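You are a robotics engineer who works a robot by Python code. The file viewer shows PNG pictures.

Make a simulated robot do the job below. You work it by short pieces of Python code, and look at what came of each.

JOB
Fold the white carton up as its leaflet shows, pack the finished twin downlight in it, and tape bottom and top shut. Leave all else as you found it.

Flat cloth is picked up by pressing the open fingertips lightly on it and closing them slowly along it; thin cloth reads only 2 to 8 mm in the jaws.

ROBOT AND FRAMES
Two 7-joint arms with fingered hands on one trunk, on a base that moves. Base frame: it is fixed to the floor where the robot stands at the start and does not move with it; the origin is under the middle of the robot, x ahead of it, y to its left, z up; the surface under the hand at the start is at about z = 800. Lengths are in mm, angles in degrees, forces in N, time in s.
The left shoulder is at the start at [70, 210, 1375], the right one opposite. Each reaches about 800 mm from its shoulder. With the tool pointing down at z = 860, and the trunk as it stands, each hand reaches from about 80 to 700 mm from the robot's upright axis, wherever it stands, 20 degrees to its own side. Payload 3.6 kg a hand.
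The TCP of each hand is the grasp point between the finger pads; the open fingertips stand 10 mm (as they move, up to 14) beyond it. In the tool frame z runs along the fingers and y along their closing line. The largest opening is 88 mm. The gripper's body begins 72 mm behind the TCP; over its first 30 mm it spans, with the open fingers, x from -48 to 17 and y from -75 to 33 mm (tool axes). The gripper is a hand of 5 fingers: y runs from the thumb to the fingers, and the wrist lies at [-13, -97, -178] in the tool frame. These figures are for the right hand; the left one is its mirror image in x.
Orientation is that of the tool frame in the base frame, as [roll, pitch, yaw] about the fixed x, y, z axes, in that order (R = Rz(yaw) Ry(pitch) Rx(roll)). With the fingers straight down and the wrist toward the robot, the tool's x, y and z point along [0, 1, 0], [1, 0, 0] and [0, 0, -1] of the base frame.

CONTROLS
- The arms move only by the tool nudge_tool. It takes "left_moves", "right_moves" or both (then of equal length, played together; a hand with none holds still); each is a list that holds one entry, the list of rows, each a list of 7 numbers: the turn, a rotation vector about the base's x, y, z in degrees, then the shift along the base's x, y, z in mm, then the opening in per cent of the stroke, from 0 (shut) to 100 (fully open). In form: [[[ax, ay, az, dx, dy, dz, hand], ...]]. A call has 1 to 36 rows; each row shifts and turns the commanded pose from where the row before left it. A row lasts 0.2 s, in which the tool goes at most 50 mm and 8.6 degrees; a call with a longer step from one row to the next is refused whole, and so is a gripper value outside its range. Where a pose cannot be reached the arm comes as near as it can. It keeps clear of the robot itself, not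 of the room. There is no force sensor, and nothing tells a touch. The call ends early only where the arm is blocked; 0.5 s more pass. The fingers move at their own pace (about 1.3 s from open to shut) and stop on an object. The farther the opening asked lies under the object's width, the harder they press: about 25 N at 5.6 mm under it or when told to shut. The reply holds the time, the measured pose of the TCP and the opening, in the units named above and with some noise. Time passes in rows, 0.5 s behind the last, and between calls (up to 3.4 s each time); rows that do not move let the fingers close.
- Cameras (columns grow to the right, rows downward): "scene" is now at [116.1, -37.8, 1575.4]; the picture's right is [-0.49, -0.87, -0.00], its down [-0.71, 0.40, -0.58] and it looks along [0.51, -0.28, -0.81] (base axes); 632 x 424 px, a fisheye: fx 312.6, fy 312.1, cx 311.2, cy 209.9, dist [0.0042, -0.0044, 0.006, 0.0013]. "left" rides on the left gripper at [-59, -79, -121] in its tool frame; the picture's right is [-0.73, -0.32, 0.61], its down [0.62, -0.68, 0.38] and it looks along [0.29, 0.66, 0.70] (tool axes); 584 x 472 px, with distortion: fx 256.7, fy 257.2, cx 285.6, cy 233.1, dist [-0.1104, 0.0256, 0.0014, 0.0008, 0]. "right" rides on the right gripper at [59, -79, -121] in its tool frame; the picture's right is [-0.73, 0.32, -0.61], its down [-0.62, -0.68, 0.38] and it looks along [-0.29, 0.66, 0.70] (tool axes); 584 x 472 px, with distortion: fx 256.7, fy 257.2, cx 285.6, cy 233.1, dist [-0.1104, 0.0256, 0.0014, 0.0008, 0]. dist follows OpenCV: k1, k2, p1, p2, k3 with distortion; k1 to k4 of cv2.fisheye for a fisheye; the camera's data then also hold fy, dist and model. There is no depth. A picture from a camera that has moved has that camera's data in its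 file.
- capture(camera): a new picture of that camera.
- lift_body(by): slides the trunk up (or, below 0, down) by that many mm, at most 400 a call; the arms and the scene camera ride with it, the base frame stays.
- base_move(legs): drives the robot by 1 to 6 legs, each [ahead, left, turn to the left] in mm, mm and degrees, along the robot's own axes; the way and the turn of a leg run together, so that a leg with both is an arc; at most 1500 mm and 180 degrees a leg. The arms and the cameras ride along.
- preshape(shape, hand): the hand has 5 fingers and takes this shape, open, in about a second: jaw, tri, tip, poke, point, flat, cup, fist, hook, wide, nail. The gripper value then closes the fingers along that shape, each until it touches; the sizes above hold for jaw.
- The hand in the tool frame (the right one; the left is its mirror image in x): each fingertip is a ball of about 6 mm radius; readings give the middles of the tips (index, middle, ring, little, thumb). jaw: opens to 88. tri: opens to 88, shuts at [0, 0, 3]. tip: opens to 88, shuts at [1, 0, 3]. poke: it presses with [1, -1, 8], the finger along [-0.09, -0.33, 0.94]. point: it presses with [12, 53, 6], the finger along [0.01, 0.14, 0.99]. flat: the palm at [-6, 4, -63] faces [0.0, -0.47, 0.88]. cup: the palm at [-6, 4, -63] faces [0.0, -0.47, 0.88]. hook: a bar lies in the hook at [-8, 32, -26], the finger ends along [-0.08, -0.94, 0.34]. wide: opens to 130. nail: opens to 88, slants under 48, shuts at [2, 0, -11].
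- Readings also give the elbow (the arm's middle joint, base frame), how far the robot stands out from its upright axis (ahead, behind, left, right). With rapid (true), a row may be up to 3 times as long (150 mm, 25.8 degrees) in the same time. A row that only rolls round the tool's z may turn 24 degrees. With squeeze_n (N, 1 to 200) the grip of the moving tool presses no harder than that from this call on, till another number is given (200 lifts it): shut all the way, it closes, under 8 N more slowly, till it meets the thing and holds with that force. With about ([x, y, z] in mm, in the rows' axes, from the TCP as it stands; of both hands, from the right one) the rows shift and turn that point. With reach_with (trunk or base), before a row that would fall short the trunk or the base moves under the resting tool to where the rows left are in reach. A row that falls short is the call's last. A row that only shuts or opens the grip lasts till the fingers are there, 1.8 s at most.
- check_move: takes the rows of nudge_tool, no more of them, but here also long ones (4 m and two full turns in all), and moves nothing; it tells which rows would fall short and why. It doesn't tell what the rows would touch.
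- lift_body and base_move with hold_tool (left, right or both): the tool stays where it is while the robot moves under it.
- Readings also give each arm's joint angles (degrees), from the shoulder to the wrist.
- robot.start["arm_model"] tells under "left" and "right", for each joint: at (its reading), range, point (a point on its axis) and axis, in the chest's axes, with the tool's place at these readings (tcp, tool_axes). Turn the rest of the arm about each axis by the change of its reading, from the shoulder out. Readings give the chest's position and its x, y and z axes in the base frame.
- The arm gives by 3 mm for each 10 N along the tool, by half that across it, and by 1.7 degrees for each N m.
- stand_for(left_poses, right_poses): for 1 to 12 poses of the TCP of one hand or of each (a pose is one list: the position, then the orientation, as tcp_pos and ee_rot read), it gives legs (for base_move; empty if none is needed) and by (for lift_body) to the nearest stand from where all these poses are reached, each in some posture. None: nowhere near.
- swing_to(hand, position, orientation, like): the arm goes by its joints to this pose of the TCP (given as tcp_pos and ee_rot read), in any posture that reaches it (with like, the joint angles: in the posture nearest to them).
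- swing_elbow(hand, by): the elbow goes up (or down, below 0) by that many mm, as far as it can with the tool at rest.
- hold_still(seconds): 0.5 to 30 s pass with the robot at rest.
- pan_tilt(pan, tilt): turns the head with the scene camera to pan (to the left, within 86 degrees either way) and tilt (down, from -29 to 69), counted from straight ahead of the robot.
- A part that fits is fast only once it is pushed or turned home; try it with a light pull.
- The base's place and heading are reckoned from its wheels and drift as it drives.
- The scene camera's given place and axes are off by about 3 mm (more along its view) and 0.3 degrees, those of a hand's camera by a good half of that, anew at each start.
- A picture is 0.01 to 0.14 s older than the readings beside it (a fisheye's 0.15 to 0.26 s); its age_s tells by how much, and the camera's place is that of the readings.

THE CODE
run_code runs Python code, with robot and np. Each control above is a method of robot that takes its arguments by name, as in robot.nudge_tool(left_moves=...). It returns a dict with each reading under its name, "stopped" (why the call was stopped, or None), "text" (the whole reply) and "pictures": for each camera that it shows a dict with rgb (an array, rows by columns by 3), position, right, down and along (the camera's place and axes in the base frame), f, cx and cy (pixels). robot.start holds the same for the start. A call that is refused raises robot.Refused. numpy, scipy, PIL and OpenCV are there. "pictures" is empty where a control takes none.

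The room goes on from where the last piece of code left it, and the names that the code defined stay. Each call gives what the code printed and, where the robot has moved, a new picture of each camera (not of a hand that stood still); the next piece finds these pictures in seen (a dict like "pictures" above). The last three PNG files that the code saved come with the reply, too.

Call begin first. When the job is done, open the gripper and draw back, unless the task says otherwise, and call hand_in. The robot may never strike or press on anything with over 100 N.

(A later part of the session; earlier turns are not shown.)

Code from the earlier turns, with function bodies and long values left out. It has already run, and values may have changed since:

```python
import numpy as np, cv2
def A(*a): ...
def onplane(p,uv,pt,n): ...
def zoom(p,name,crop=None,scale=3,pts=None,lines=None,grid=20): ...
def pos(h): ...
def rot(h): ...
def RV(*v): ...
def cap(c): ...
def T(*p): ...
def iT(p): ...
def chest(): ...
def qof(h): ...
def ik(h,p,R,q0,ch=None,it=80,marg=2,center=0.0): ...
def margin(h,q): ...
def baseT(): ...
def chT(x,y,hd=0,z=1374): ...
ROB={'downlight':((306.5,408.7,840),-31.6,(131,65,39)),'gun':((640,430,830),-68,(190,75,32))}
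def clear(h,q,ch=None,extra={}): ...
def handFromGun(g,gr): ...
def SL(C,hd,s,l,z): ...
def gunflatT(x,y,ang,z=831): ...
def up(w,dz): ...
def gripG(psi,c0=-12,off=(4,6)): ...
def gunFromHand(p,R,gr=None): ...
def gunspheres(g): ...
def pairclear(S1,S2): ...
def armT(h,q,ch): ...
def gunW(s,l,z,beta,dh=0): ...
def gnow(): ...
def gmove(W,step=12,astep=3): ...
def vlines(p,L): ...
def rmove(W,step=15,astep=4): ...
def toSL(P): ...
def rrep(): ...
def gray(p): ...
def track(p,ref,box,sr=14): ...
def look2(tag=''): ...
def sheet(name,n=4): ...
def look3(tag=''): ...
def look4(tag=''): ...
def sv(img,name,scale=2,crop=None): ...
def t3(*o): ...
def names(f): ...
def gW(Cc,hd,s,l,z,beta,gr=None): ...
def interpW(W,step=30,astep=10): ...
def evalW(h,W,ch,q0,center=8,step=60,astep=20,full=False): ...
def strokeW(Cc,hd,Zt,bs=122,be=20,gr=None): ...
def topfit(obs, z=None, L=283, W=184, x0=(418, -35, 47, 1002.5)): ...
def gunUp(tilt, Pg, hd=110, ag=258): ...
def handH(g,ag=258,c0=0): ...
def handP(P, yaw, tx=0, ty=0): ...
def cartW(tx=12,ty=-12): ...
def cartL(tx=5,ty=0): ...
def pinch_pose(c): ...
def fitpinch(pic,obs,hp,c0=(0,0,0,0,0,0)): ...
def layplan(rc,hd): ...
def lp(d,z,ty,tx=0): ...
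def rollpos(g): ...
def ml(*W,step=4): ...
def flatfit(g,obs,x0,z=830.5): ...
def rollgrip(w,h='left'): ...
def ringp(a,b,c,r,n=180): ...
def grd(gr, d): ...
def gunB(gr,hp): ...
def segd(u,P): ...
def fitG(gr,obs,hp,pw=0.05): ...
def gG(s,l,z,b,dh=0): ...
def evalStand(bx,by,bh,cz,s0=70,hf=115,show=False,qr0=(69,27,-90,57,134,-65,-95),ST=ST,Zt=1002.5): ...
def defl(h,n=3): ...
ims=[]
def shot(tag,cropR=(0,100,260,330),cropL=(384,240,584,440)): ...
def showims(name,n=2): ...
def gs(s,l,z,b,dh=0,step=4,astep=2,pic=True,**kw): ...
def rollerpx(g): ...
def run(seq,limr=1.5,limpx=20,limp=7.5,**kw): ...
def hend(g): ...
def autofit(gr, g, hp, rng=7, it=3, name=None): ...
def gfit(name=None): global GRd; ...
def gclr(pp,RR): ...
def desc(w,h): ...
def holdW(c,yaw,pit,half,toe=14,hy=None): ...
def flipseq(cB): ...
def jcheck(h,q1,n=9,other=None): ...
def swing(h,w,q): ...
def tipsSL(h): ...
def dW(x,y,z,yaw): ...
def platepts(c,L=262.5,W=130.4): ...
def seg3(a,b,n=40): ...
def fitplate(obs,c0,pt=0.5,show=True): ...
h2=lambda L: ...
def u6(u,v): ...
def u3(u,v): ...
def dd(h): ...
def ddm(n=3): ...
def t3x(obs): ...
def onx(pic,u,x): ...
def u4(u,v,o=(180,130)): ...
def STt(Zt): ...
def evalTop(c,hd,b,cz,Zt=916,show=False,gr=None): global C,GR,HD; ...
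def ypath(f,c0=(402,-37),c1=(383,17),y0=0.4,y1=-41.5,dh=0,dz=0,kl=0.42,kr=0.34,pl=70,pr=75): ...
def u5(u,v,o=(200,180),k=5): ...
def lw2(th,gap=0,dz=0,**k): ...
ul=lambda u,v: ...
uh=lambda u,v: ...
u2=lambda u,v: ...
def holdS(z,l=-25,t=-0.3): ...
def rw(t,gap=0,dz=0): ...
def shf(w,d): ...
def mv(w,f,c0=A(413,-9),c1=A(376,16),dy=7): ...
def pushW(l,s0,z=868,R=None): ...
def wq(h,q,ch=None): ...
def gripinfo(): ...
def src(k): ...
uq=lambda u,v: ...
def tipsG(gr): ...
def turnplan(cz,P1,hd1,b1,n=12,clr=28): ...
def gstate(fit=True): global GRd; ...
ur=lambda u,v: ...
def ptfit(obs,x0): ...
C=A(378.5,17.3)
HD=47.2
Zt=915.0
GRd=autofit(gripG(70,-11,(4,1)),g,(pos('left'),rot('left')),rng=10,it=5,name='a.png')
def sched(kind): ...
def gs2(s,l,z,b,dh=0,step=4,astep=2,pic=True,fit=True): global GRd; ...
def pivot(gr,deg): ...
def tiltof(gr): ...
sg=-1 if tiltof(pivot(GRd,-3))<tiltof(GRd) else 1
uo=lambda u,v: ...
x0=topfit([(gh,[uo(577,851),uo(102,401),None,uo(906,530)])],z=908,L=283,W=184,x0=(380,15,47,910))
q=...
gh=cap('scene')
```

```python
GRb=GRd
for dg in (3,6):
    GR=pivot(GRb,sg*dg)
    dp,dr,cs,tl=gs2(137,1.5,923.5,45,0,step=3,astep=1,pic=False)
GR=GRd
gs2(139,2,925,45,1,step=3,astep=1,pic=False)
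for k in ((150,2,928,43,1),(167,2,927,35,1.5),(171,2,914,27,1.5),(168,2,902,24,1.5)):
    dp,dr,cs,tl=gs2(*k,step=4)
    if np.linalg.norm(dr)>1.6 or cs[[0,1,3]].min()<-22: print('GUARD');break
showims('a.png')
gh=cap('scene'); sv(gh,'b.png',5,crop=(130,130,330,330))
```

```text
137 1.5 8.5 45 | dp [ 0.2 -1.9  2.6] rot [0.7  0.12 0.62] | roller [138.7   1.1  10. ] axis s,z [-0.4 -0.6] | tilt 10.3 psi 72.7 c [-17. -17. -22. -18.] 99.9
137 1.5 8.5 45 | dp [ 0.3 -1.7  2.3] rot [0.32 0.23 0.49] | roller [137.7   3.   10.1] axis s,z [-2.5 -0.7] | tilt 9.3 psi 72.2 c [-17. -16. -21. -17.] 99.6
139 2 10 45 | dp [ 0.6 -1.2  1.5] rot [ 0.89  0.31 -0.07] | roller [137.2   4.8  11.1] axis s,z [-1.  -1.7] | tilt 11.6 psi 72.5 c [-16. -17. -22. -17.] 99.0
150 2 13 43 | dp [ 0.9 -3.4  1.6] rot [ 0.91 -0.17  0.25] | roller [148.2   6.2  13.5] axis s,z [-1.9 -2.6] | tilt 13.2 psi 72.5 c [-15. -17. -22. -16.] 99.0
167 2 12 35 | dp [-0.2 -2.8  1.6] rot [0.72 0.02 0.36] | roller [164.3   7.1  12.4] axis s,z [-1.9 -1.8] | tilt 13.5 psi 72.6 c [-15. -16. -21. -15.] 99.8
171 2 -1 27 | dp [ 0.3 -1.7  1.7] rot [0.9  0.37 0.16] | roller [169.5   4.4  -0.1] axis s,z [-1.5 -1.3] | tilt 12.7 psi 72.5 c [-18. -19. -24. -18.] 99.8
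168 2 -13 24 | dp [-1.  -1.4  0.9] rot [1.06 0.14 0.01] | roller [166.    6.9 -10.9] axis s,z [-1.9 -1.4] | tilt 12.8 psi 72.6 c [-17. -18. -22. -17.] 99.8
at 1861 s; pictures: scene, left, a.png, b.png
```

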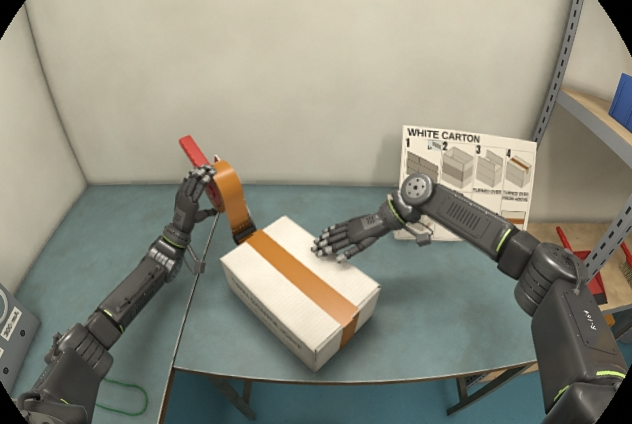

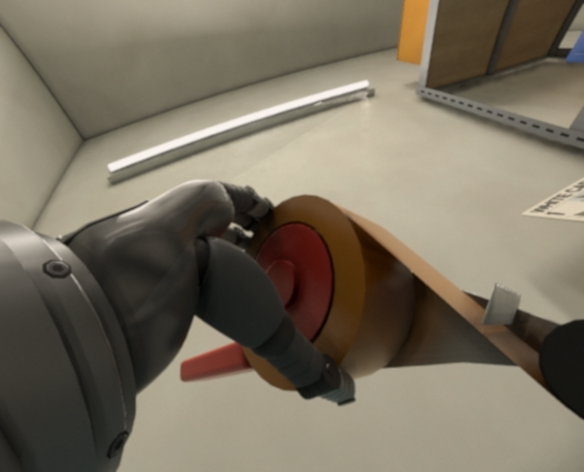

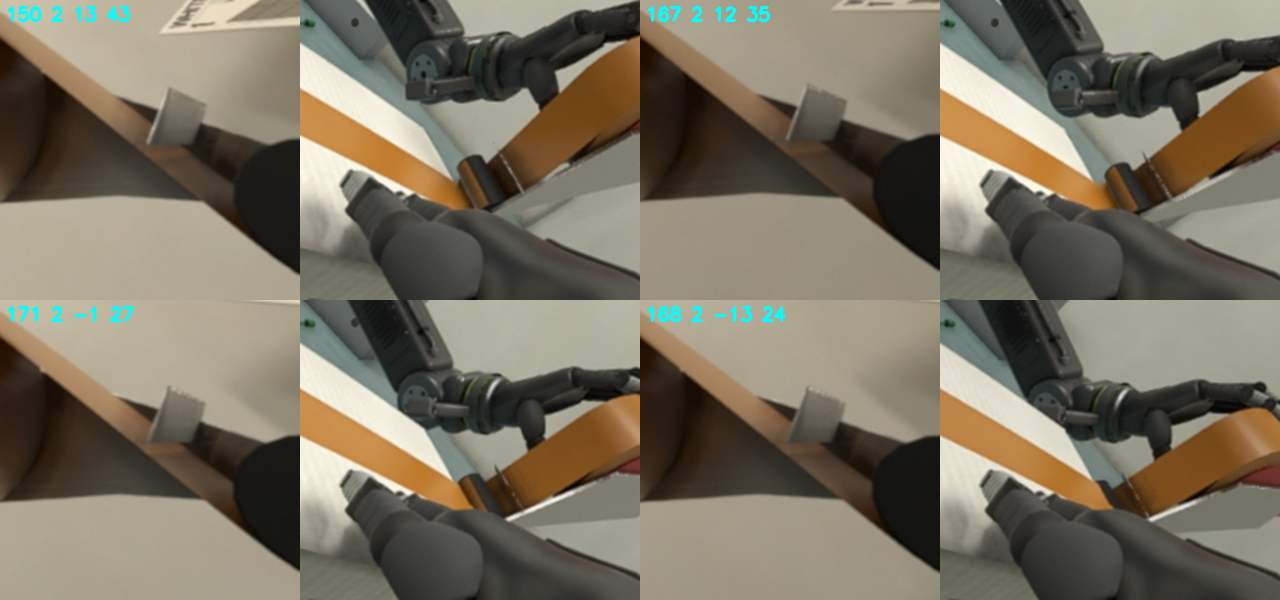

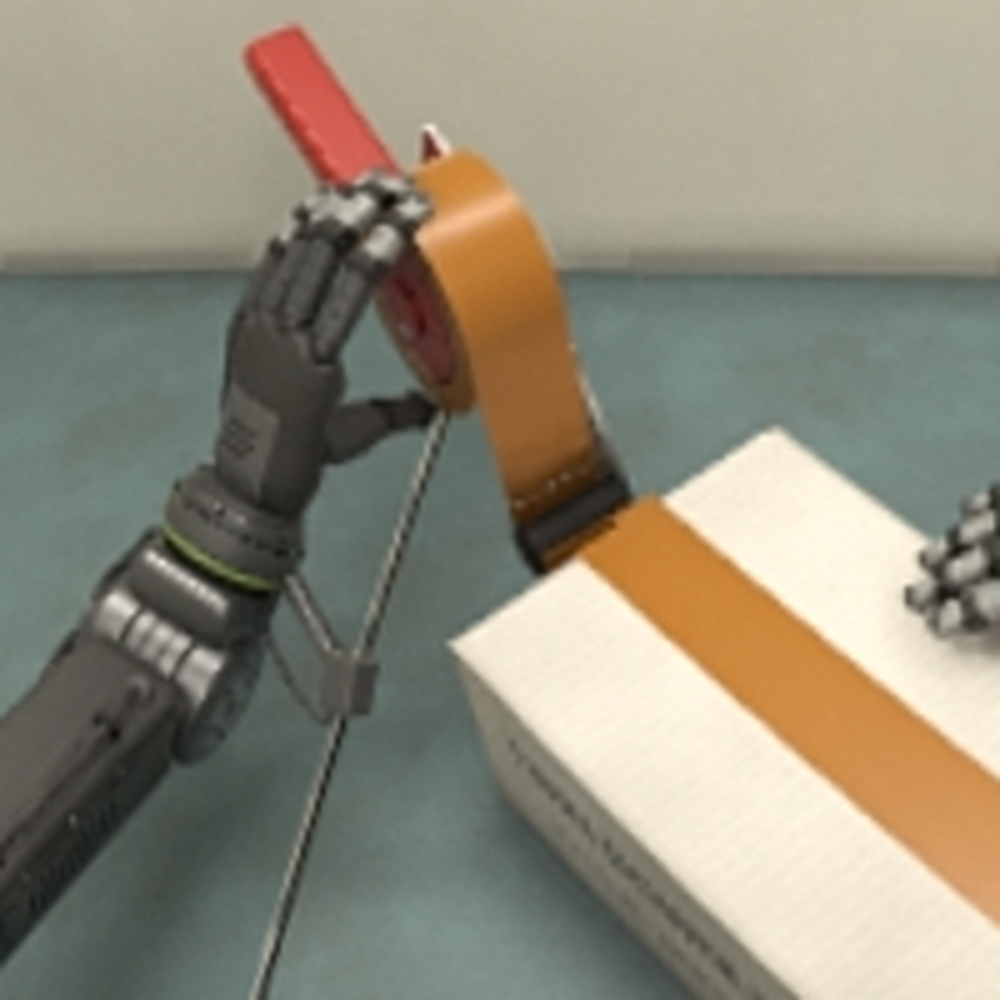

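```python
kw=dict(cropR=(260,40,480,240),cropL=(384,200,584,430))
for s in (162,159,156.5,154,152,150,148,146):
    dp,dr,cs,tl=gs2(s,-1,900,24,3,step=3,pic=(s<=154))
    if dr[1]<-0.75 or np.linalg.norm(dr)>1.7 or cs[[0,1,3]].min()<-22: print('stop');break
sW=s; ims[:]=ims[-2:]
showims('a.png')
gh=cap('scene'); sv(gh,'b.png',8,crop=(180,180,300,300))
```

```text
162 -1 -15 24 | dp [-0.2 -0.9  1.1] rot [1.02 0.35 0.11] | roller [160.4   3.7 -13.2] axis s,z [-0.2 -1.6] | tilt 12.8 psi 72.3 c [-18. -19. -22. -17.] 99.8
159 -1 -15 24 | dp [ 1.3 -2.3  2.1] rot [0.94 0.23 0.2 ] | roller [157.9   2.7 -13.9] axis s,z [ 0.4 -1.6] | tilt 12.3 psi 71.8 c [-17. -17. -22. -16.] 99.8
156.5 -1 -15 24 | dp [ 0.4 -2.9  1.9] rot [ 1.01 -0.06 -0.  ] | roller [158.5   2.4 -14.4] axis s,z [ 1.2 -1.3] | tilt 11.3 psi 71.5 c [-15. -16. -20. -15.] 100.5
154 -1 -15 24 | dp [ 1.8 -1.5  1.4] rot [ 0.97 -0.38  0.09] | roller [157.6   0.1 -15.7] axis s,z [ 1.8 -1.2] | tilt 10.8 psi 71.1 c [-18. -18. -22. -18.] 100.0
152 -1 -15 24 | dp [ 2.5 -1.9  1.4] rot [ 1.02 -0.57  0.19] | roller [158.1   0.5 -14.9] axis s,z [ 1.9 -1.3] | tilt 10.8 psi 71.0 c [-18. -17. -22. -17.] 100.3
150 -1 -15 24 | dp [ 1.6 -1.5  1. ] rot [ 1.01 -0.99  0.08] | roller [158.    0.7 -15.8] axis s,z [ 2.1 -1.5] | tilt 10.5 psi 70.7 c [-18. -18. -23. -17.] 100.3
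stop
at 1865 s; pictures: scene, left, a.png, b.png
```

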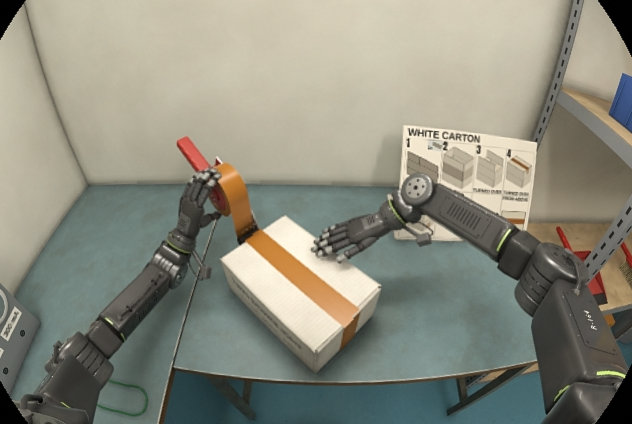

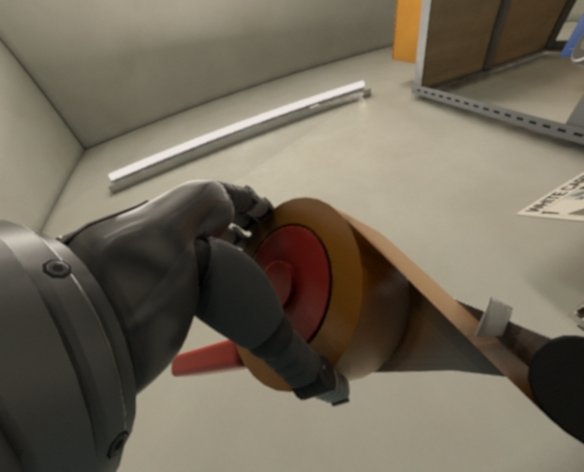

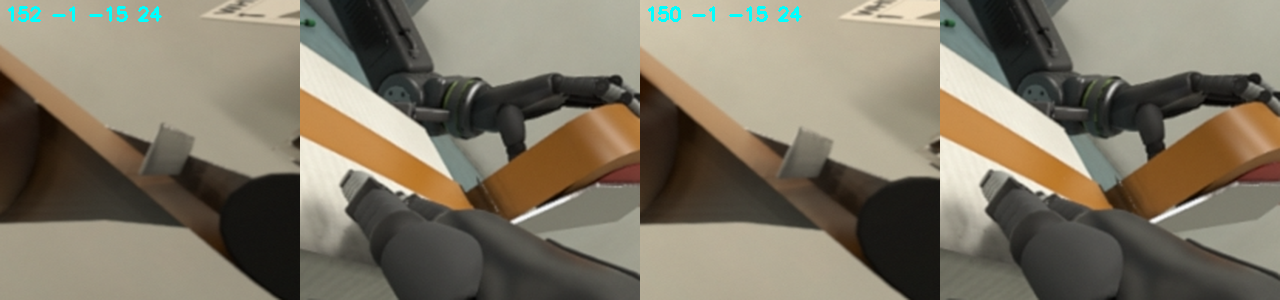

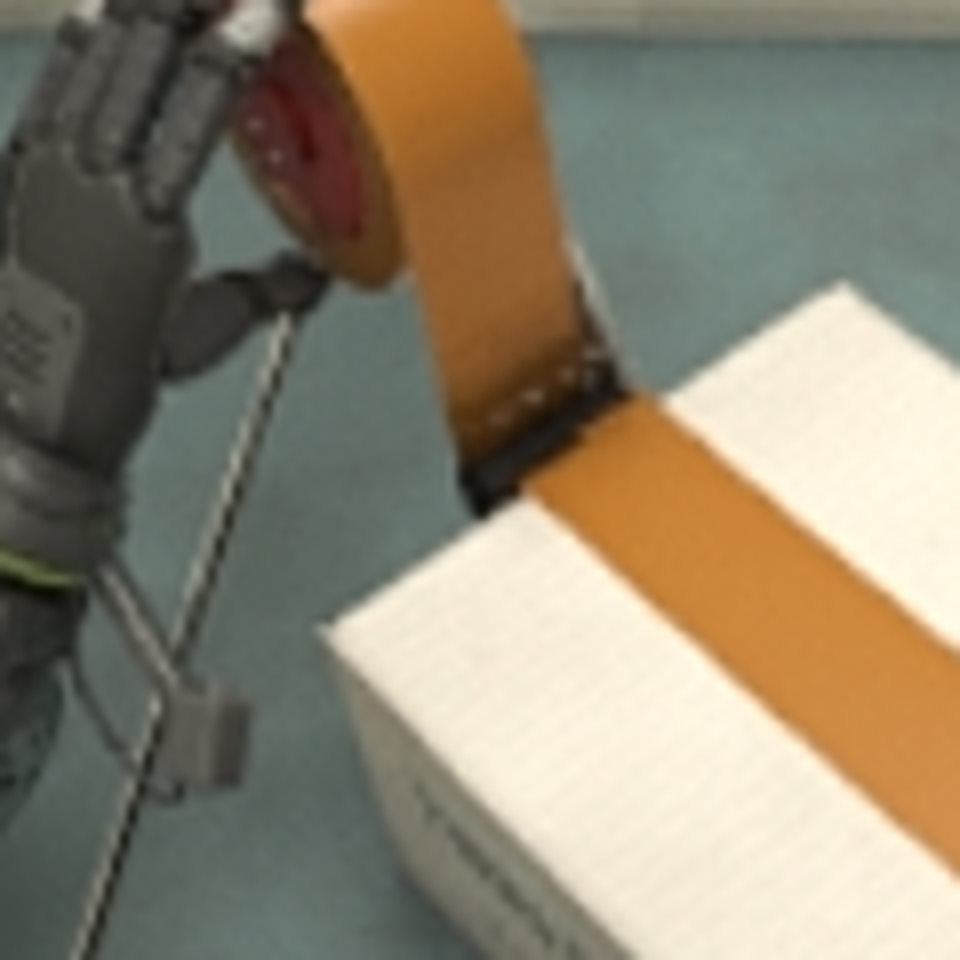

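```python
for i,k in enumerate(((150.5,-1,903.5,24,3),(150.5,-1,892,25,3),(150.5,-1,881,27,3),(150.5,-1,869,29,3),(150.5,-1,856,31,3))):
    dp,dr,cs,tl=gs2(*k,step=3,pic=(i>=3))
    if np.linalg.norm(dr)>1.9 or cs[[0,1,3]].min()<-22.5: print('GUARD');break
showims('a.png')
print(clear('left',qof('left'))[:3])
```

```text
150.5 -1 -11.5 24 | dp [ 1.  -2.3  0.9] rot [ 1.1  -0.96  0.19] | roller [156.1  -0.6 -12.4] axis s,z [ 2.3 -1.2] | tilt 10.4 psi 71.6 c [-18. -17. -22. -17.] 100.3
150.5 -1 -23 25 | dp [ 0.5 -1.6  1.8] rot [ 0.84 -0.83  0.45] | roller [155.6  -3.  -21.9] axis s,z [ 3.2 -0.5] | tilt 9.7 psi 71.8 c [-18. -18. -21. -18.] 100.3
150.5 -1 -34 27 | dp [ 2.2 -3.6  1. ] rot [ 0.92 -0.63  0.43] | roller [156.1  -2.1 -33.4] axis s,z [ 2.6 -1. ] | tilt 10.4 psi 71.7 c [-17. -17. -21. -16.] 100.3
150.5 -1 -46 29 | dp [ 1.7 -1.7  1.8] rot [ 0.91 -0.46  0.29] | roller [155.6  -1.8 -43.6] axis s,z [ 2.8 -0.9] | tilt 10.0 psi 71.5 c [-18. -18. -23. -18.] 100.3
150.5 -1 -59 31 | dp [ 1.3 -1.5  1. ] rot [ 0.95 -0.48  0.54] | roller [156.2  -2.8 -57.2] axis s,z [ 3.3 -0.9] | tilt 9.8 psi 71.5 c [-19. -19. -23. -19.] 99.8
[(10, 'carton', 'cam'), (17, 'tableL', 'hand'), (20, 'table', 'fore')]
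at 1872 s; pictures: scene, left, a.png
```

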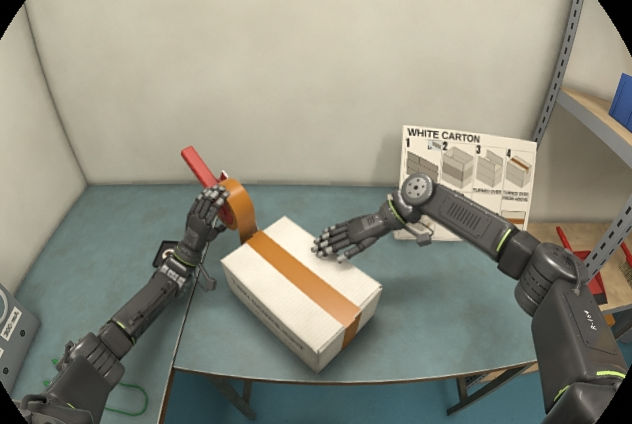

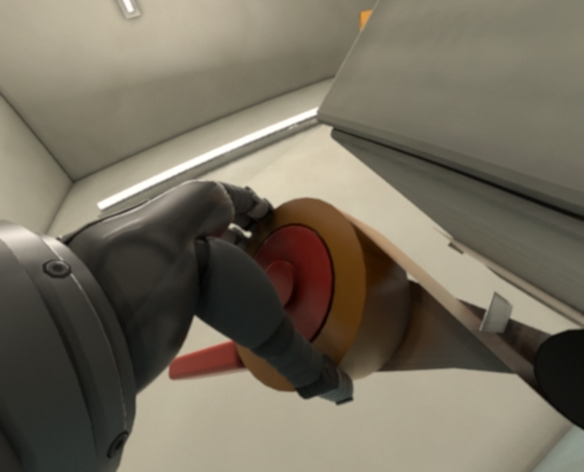

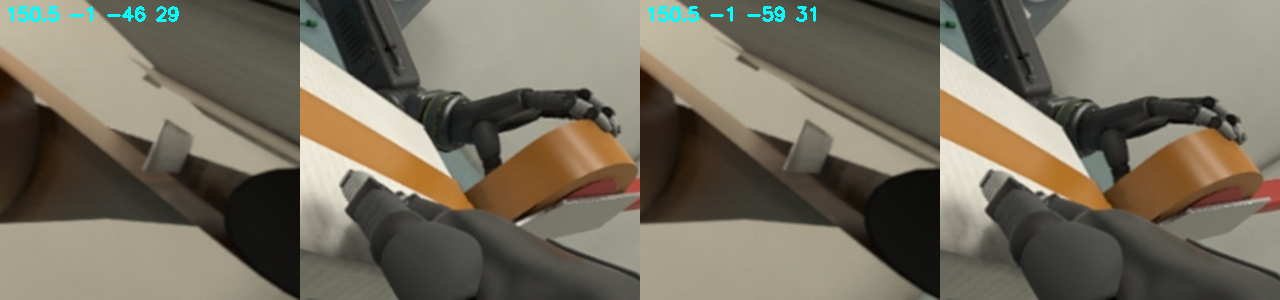

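```python
g=cap('left'); zoom(g,'b.png',crop=(404,190,584,400),scale=5,grid=20)
gs2(158,-1,856,31,3,pic=False); gs2(169,-1,856,31,1,pic=False)
g=cap('left'); zoom(g,'a.png',crop=(404,170,584,400),scale=5,grid=20)
```

```text
158 -1 -59 31 | dp [ 0.4 -2.9  2.3] rot [1.01 0.15 0.49] | roller [155.7  -3.5 -55.8] axis s,z [ 2.2 -0.8] | tilt 10.7 psi 73.7 c [-18. -18. -23. -18.] 99.4
169 -1 -59 31 | dp [ 1.3 -2.5  2.1] rot [0.8  0.19 0.24] | roller [164.4   1.9 -55.6] axis s,z [-0.9 -1.4] | tilt 11.7 psi 74.8 c [-15. -16. -19. -16.] 98.7
at 1875 s; pictures: scene, left, b.png, a.png
```

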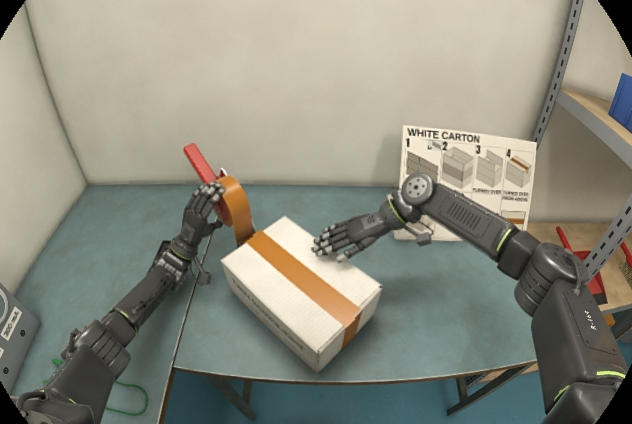

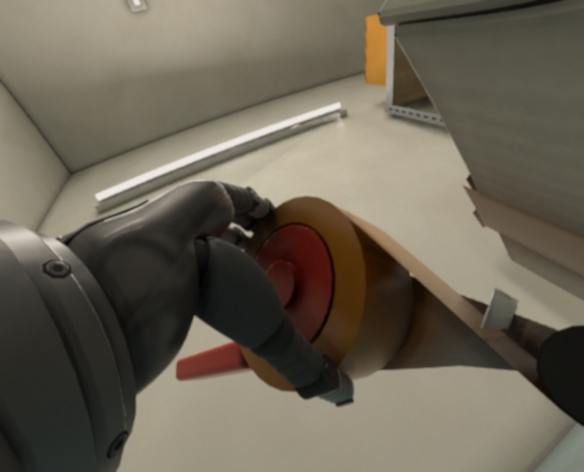

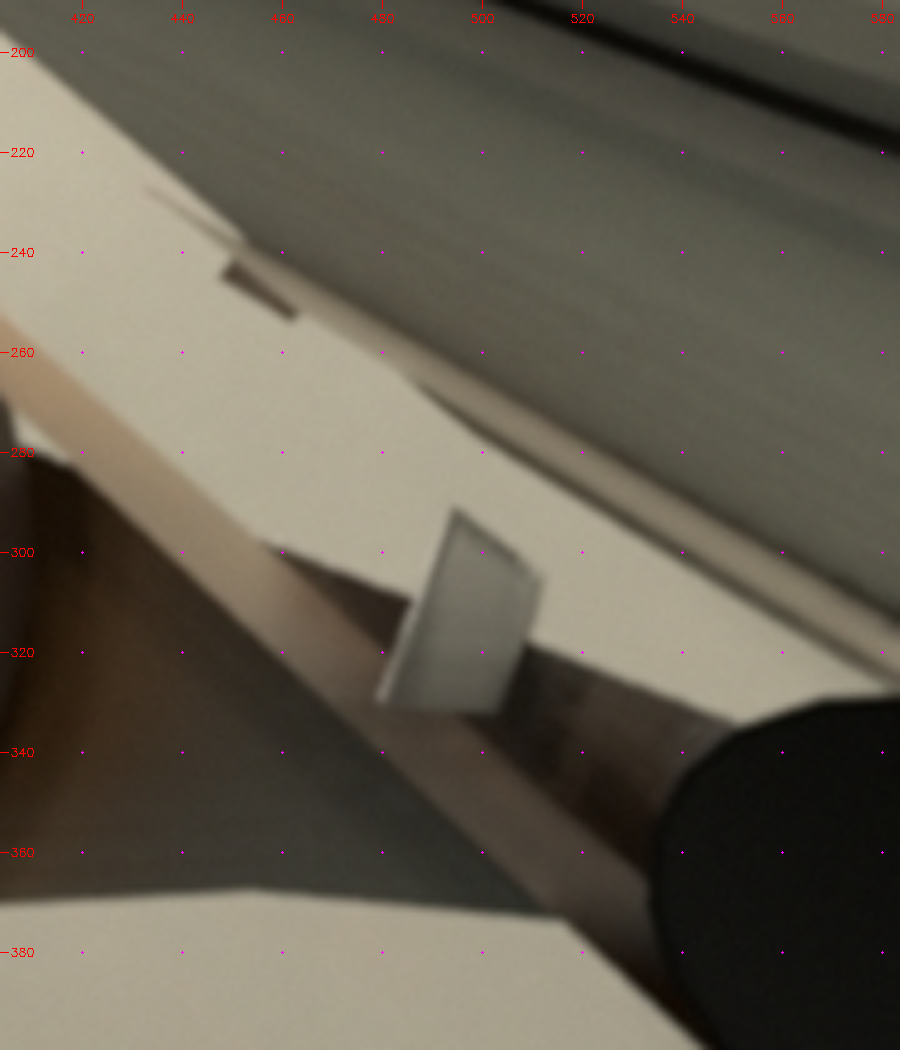

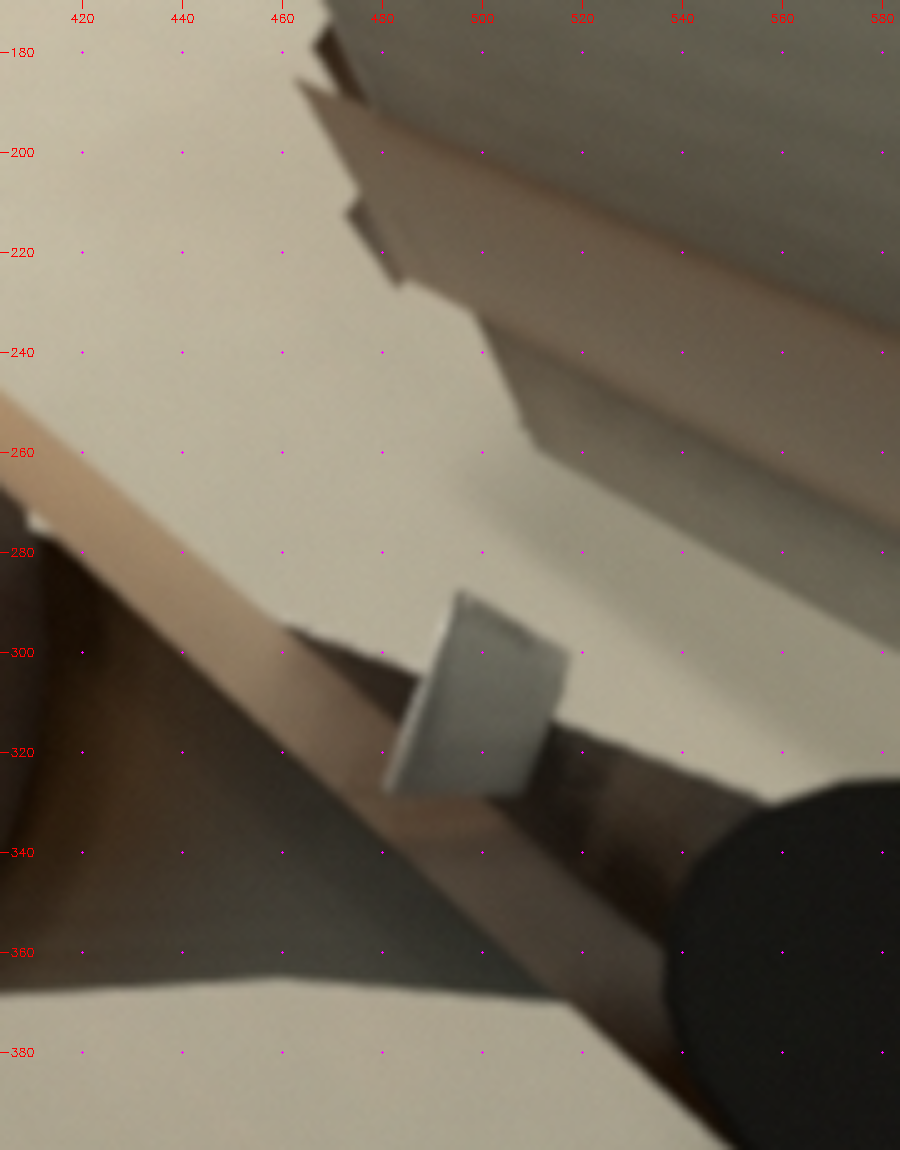

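```python
n=T(*SL((0,0),HD+1.5,1,0,0)); P0=T(*SL(C,HD,144,0,880))
for u in ((583,237),(583,275),(463,185)): print(u,np.round(toSL(iT(onplane(g,u,P0,n))).ravel()-A(0,0,Zt),1))
kw=dict(cropR=(280,60,480,240),cropL=(384,200,584,430))
for k in [(159,-1,856,37,2),(159,-1,856,45,2),(159,-1,856,51,2),(159,-1,856,56,2)]:
    dp,dr,cs,tl=gs2(*k)
    if np.linalg.norm(dr-A(.9,0,.4))>1.3 or cs[[0,1,3]].min()<-22.5: print('GUARD'); break
showims('a.png')
g=cap('left'); zoom(g,'b.png',crop=(404,240,584,400),scale=5,grid=20)
```

```text
(583, 237) [143.3  25.1 -37. ]
(583, 275) [144.5 -20.3 -40.7]
(463, 185) [143.3  26.2  -2.1]
159 -1 -59 37 | dp [ 0.  -0.9  0.6] rot [0.94 0.14 0.24] | roller [154.4   3.6 -57.2] axis s,z [-0.6 -1.9] | tilt 12.6 psi 74.2 c [-16. -17. -20. -16.] 99.1
159 -1 -59 45 | dp [-0.7 -2.1  1.5] rot [0.74 0.18 0.44] | roller [154.1   1.8 -57.6] axis s,z [-1.4 -2.4] | tilt 13.7 psi 73.6 c [-18. -19. -22. -19.] 99.9
159 -1 -59 51 | dp [ 2.2 -2.4  0.8] rot [0.58 0.35 0.68] | roller [157.7   3.4 -59.5] axis s,z [-0.9 -2.7] | tilt 13.8 psi 72.3 c [-17. -17. -20. -17.] 100.0
159 -1 -59 56 | dp [ 2.  -1.9  0.3] rot [0.79 0.1  0.43] | roller [159.7   2.5 -58.4] axis s,z [-0.6 -2.9] | tilt 13.3 psi 72.2 c [-18. -18. -21. -18.] 100.0
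at 1881 s; pictures: scene, left, a.png, b.png
```

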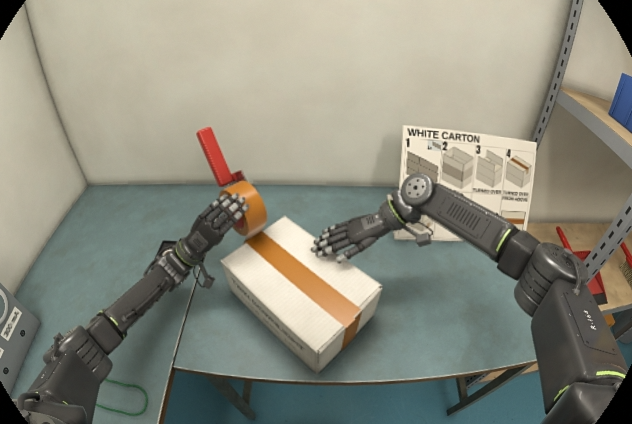

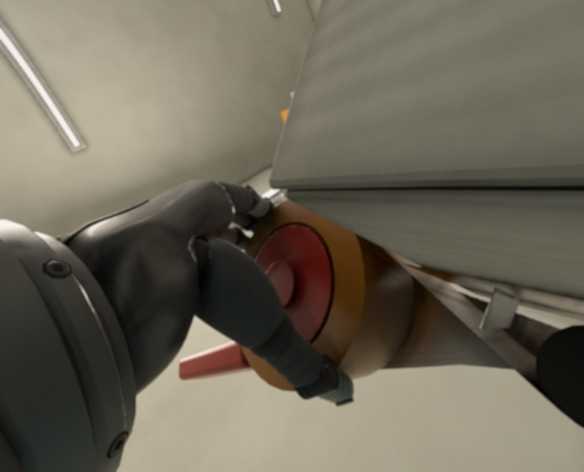

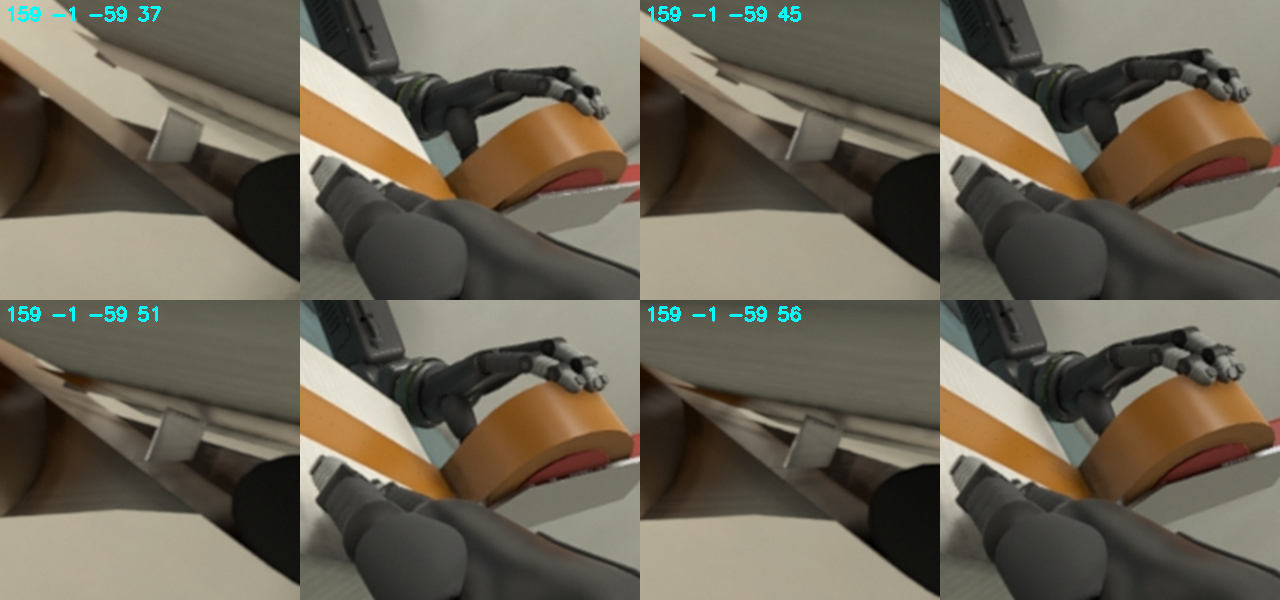

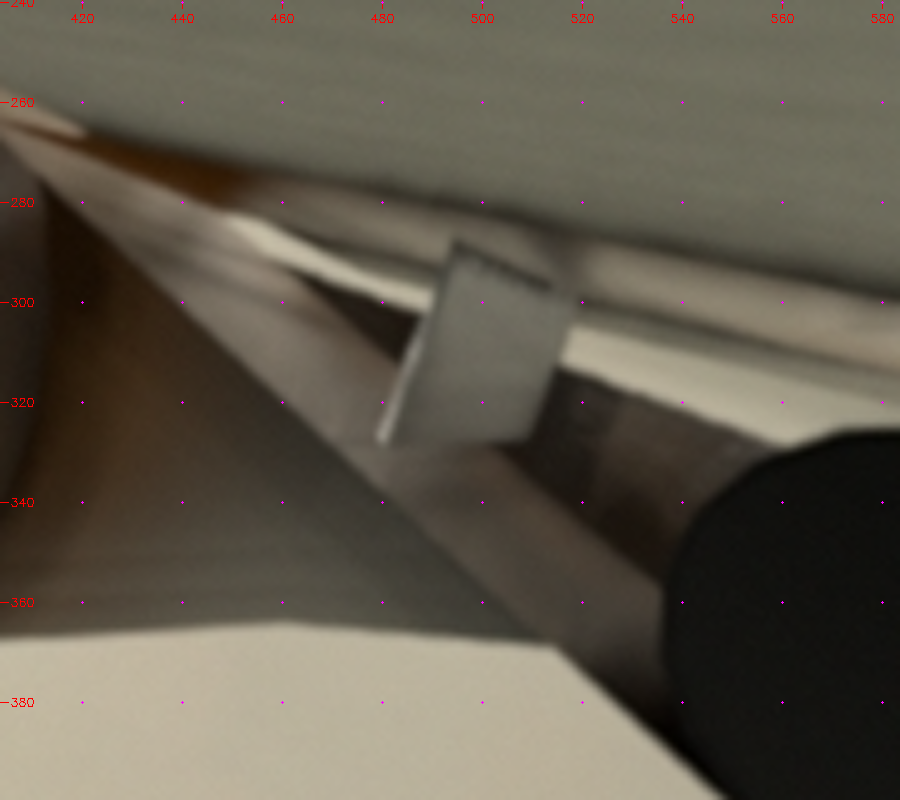

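```python
for k in [(157,-1,856,56,2),(155,-1,856,57,2)]:
    dp,dr,cs,tl=gs2(*k)
    if np.linalg.norm(dr-A(.8,0,.4))>1.0 or cs[[0,1,3]].min()<-22.5: print('GUARD'); break
g=cap('left'); zoom(g,'b.png',crop=(404,240,584,400),scale=5,grid=20)
gs2(173,-1,856,52,1); showims('c.png')
g=cap('left'); zoom(g,'a.png',crop=(404,220,584,400),scale=5,grid=20)
```

```text
157 -1 -59 56 | dp [ 1.2 -3.1  2.6] rot [0.82 0.   0.43] | roller [159.1   1.3 -55.9] axis s,z [ 1.5 -2.2] | tilt 11.2 psi 71.8 c [-16. -16. -20. -16.] 99.5
155 -1 -59 57 | dp [ 0.8 -1.7  2.4] rot [ 0.66 -0.16  0.52] | roller [159.2  -2.1 -55.8] axis s,z [ 2.4 -1. ] | tilt 9.9 psi 71.5 c [-19. -18. -22. -18.] 100.3
173 -1 -59 52 | dp [ 0.6 -1.5  0.4] rot [0.91 0.1  0.74] | roller [171.5   5.2 -59. ] axis s,z [-2.6 -3.8] | tilt 14.8 psi 72.4 c [-18. -18. -23. -18.] 99.2
at 1885 s; pictures: scene, left, b.png, c.png, a.png
```

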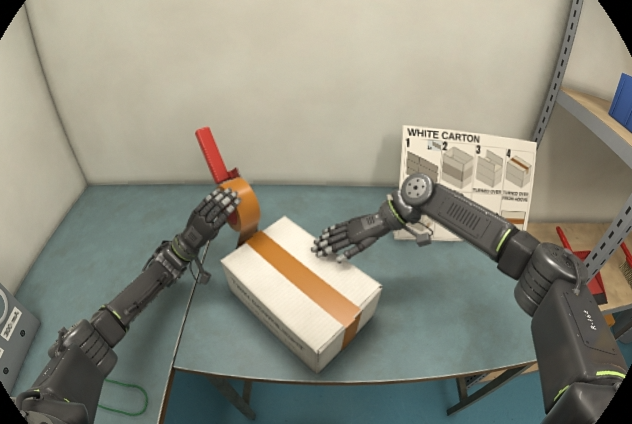

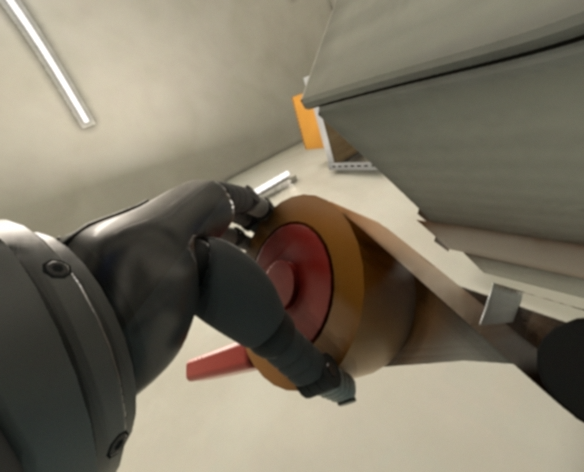

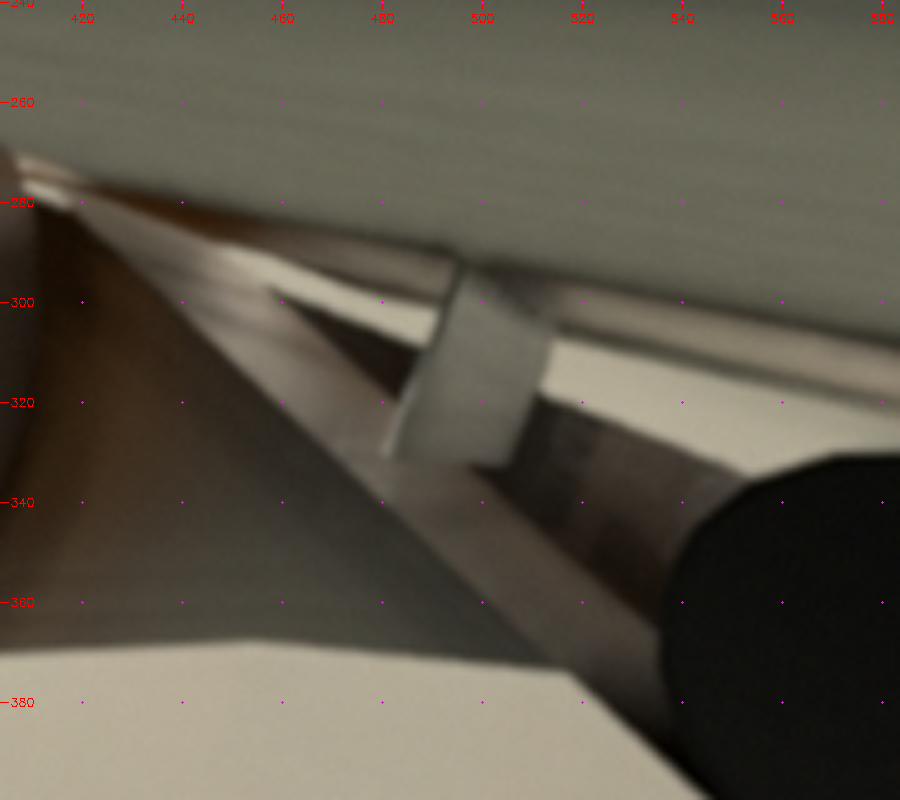

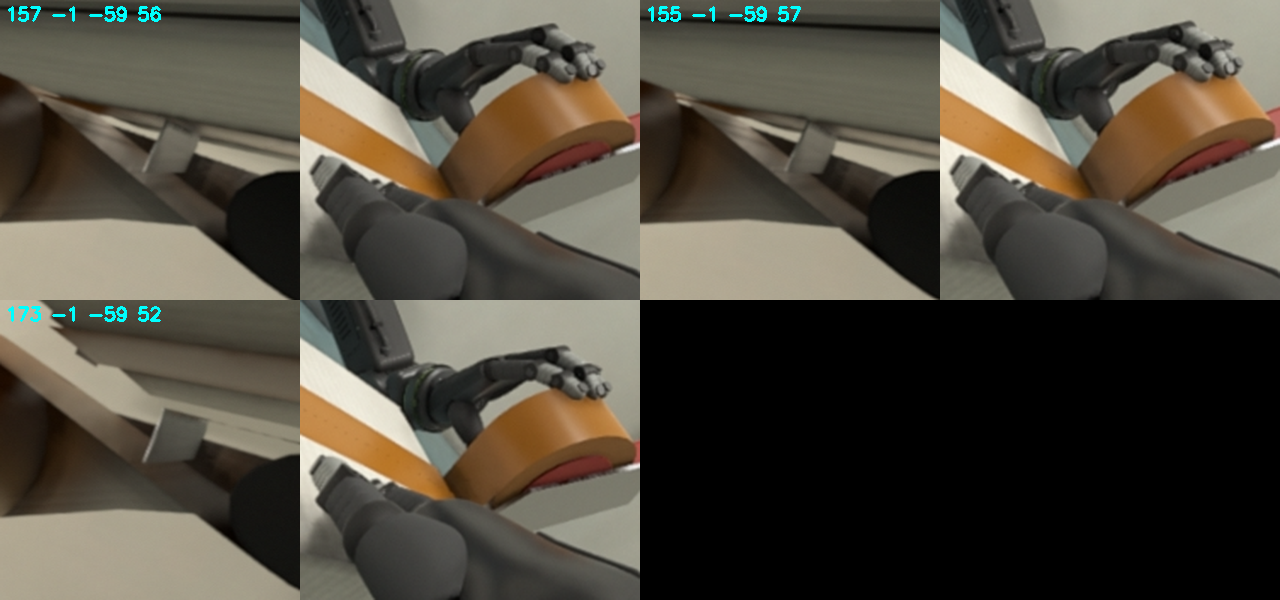

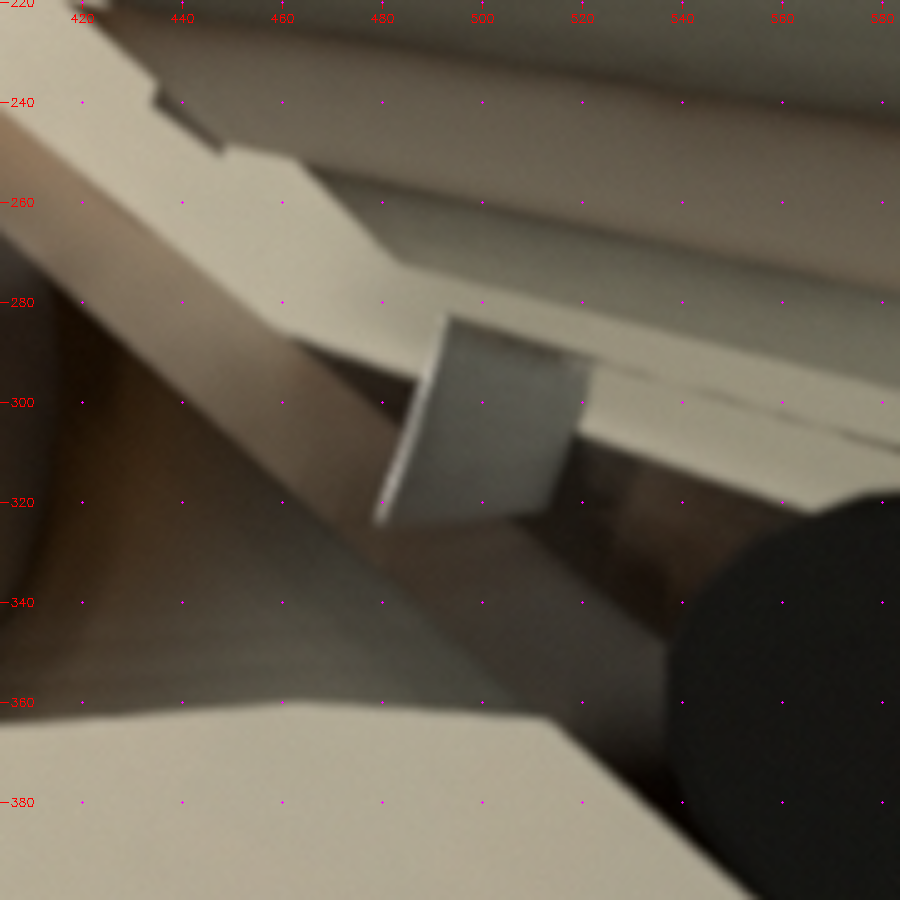

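```python
gs2(200,8,858,46,1,step=6,pic=False); gs2(235,30,858,40,2,step=8,pic=False)
g=cap('left'); zoom(g,'a.png',crop=(344,40,584,380),scale=3,grid=20)
print(np.round(iT(pos('left'))),np.round(qof('left')))
GRk=GRd
for x,y,hd in ((525,228,-5),(510,235,0),(500,240,5),(480,245,5),(490,235,15)):
    w=handFromGun(gunflatT(x,y,hd,830.5),GRk)
    o=[]
    for cz in (1190,1250):
        ch=chT(*baseT(),cz); q,e=ik('left',T(*w[0]),w[1],A(40,60,-70,50,-45,60,60),ch,center=4,it=80); o.append((np.round(q).astype(int).tolist(),round(e,1),round(margin('left',q)),[k for k in clear('left',q,ch) if k[1]=='carton'][0][0]))
    w2=handFromGun(gunflatT(x,y,hd,830.5),gripG(282,-8,(4,6)))
    ch=chT(60,-51,5,1310); q,e=ik('left',T(*w2[0]),w2[1],A(30,40,-70,80,60,-30,70),ch,center=4,it=80)
    print(x,y,hd,o,'| 282',np.round(q).astype(int),round(e,1),round(margin('left',q)))
```

```text
200 8 -57 46 | dp [ 0.  -2.   1.5] rot [0.65 0.14 0.51] | roller [198.6  12.1 -54.9] axis s,z [-3.1 -2.9] | tilt 14.7 psi 72.3 c [-18. -19. -23. -19.] 99.2
235 30 -57 40 | dp [ 1.4 -3.2  3.3] rot [0.87 0.19 0.16] | roller [234.2  34.  -55.1] axis s,z [-2.  -2.4] | tilt 13.9 psi 72.8 c [-16. -17. -22. -17.] 99.4
[534. 249. 976.] [ 43.  28. -34.  32.   3.  80.  25.]
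525 228 -5 [([68, 36, -79, 48, -64, 54, 92], np.float64(0.0), 27, 68), ([63, 27, -76, 32, -61, 54, 80], np.float64(0.0), 27, 68)] | 282 [  73   28 -122   85   49  -79  147] 0.0 2
510 235 0 [([66, 42, -80, 58, -69, 48, 103], np.float64(0.0), 33, 64), ([61, 36, -79, 47, -64, 46, 92], np.float64(0.0), 35, 64)] | 282 [  75   28 -126   87   53  -79  153] 0.0 2
500 240 5 [([66, 45, -82, 65, -73, 43, 112], np.float64(0.0), 38, 62), ([60, 40, -80, 55, -69, 40, 102], np.float64(0.0), 41, 62)] | 282 [  76   28 -128   87   56  -79  157] 0.0 2
480 245 5 [([66, 50, -82, 72, -75, 41, 115], np.float64(0.0), 40, 53), ([59, 45, -81, 63, -71, 38, 106], np.float64(0.0), 43, 53)] | 282 [  77   29 -131   92   55  -79  161] 0.0 2
490 235 15 [([67, 49, -85, 75, -87, 36, 135], np.float64(0.0), 37, 54), ([62, 44, -87, 66, -80, 30, 126], np.float64(0.0), 46, 54)] | 282 [  78   25 -131   85   65  -79  164] 0.0 2
at 1889 s; pictures: scene, left, a.png
```

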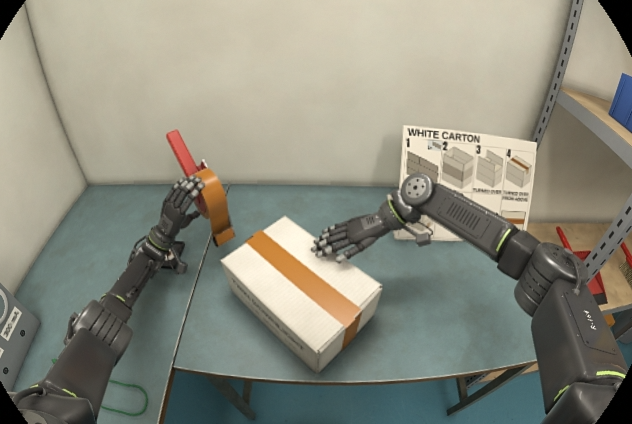

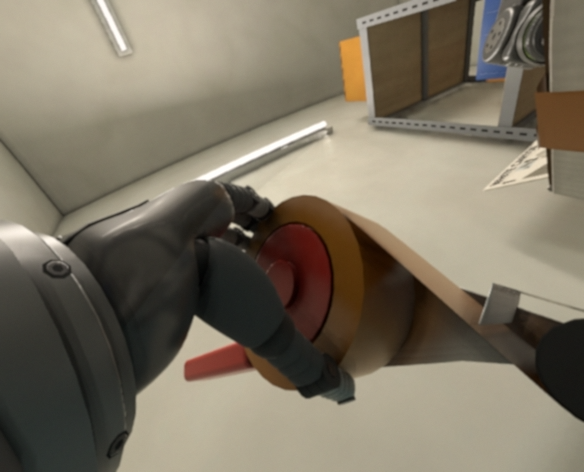

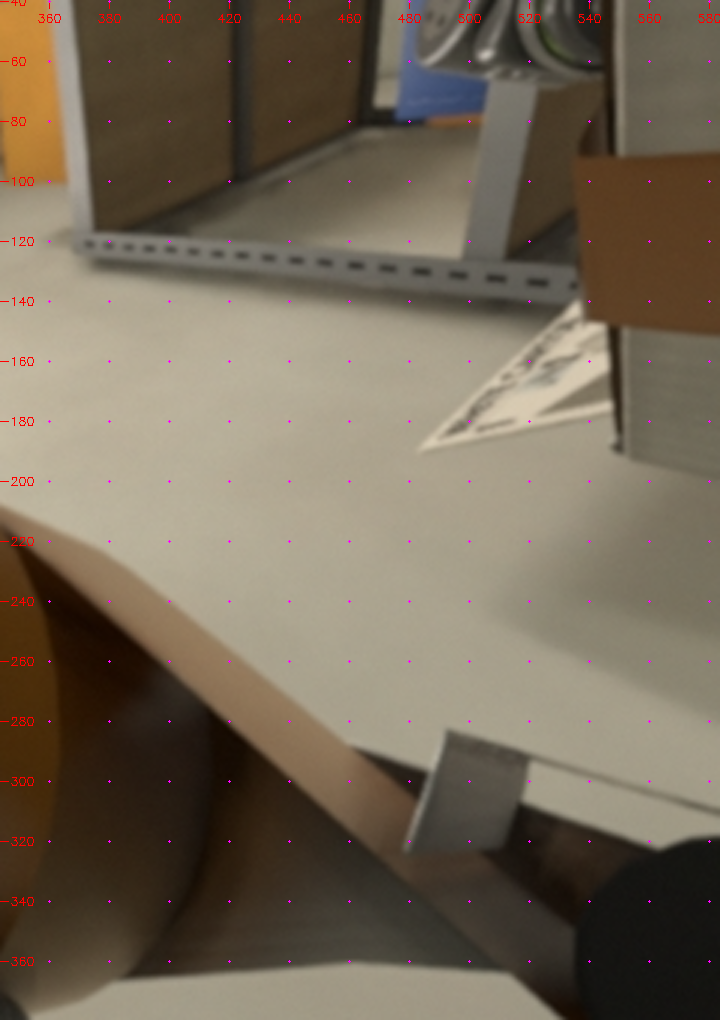

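```python
ROB['carton']=((*SL(C,HD,2,2,0)[:2],858.5),HD+0.5,(142,92.5,56.5))
for x,y,hd in ((520,215,-18),(515,212,-24),(525,205,-24)):
    w=handFromGun(gunflatT(x,y,hd,830.5),GRk); o,Rg=gunflatT(x,y,hd,830.5)
    ch=chest(); q,e=ik('left',T(*w[0]),w[1],A(40,60,-70,50,-45,60,60),ch,center=4,it=80)
    print(x,y,hd,'roller',np.round(o[:2]),np.round(q).astype(int),round(e,1),round(margin('left',q)),[k for k in clear('left',q,ch) if k[1]=='carton'][0])
    for stand in ((60,-51,0,1310),(60,-51,12,1310),(30,-51,10,1370),(0,-51,10,1310),(60,-20,0,1370)):
        ch=chT(*stand); r_=[]
        for psi in (282,292):
            w2=handFromGun(gunflatT(x,y,hd,830.5),gripG(psi,-8,(4,6))); w3=handFromGun(gunflatT(650.4,101.8,-80.3,830.5),gripG(psi,-8,(4,6)))
            r_.append(np.round(evalW('left',[up(w2,100),w2,w3],ch,A(30,40,-70,80,60,-30,70),center=4,step=120,astep=35)).tolist())
        print('     ',stand,r_)
```

```text
520 215 -18 roller [437. 305.] [ 70  33 -82  42 -59  62  78] 0.0 19 (55, 'carton', 'hand')
      (60, -51, 0, 1310) [[0.0, 2.0, 218.0], [0.0, 2.0, 211.0]]
      (60, -51, 12, 1310) [[0.0, 2.0, 191.0], [0.0, 2.0, 195.0]]
      (30, -51, 10, 1370) [[9.0, 2.0, 135.0], [14.0, 2.0, 134.0]]
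      (0, -51, 10, 1310) [[0.0, 3.0, 156.0], [0.0, 4.0, 154.0]]
      (60, -20, 0, 1370) [[0.0, 2.0, 192.0], [0.0, 2.0, 196.0]]
515 212 -24 roller [442. 310.] [ 71  31 -84  38 -56  67  72] 0.0 14 (49, 'carton', 'hand')
      (60, -51, 0, 1310) [[0.0, 2.0, 210.0], [0.0, 2.0, 204.0]]
      (60, -51, 12, 1310) [[0.0, 2.0, 190.0], [0.0, 2.0, 194.0]]
      (30, -51, 10, 1370) [[10.0, 2.0, 132.0], [13.0, 3.0, 124.0]]
      (0, -51, 10, 1310) [[0.0, 3.0, 156.0], [0.0, 4.0, 154.0]]
      (60, -20, 0, 1370) [[0.0, 2.0, 191.0], [0.0, 2.0, 189.0]]
525 205 -24 roller [452. 303.] [ 71  26 -83  31 -56  69  69] 0.0 12 (50, 'carton', 'hand')
      (60, -51, 0, 1310) [[0.0, 2.0, 214.0], [0.0, 2.0, 208.0]]
      (60, -51, 12, 1310) [[0.0, 2.0, 190.0], [0.0, 2.0, 194.0]]
      (30, -51, 10, 1370) [[10.0, 2.0, 132.0], [13.0, 3.0, 126.0]]
      (0, -51, 10, 1310) [[0.0, 3.0, 156.0], [0.0, 4.0, 154.0]]
      (60, -20, 0, 1370) [[0.0, 2.0, 191.0], [0.0, 2.0, 193.0]]
at 1889 s; pictures: none, as the robot has not moved
```

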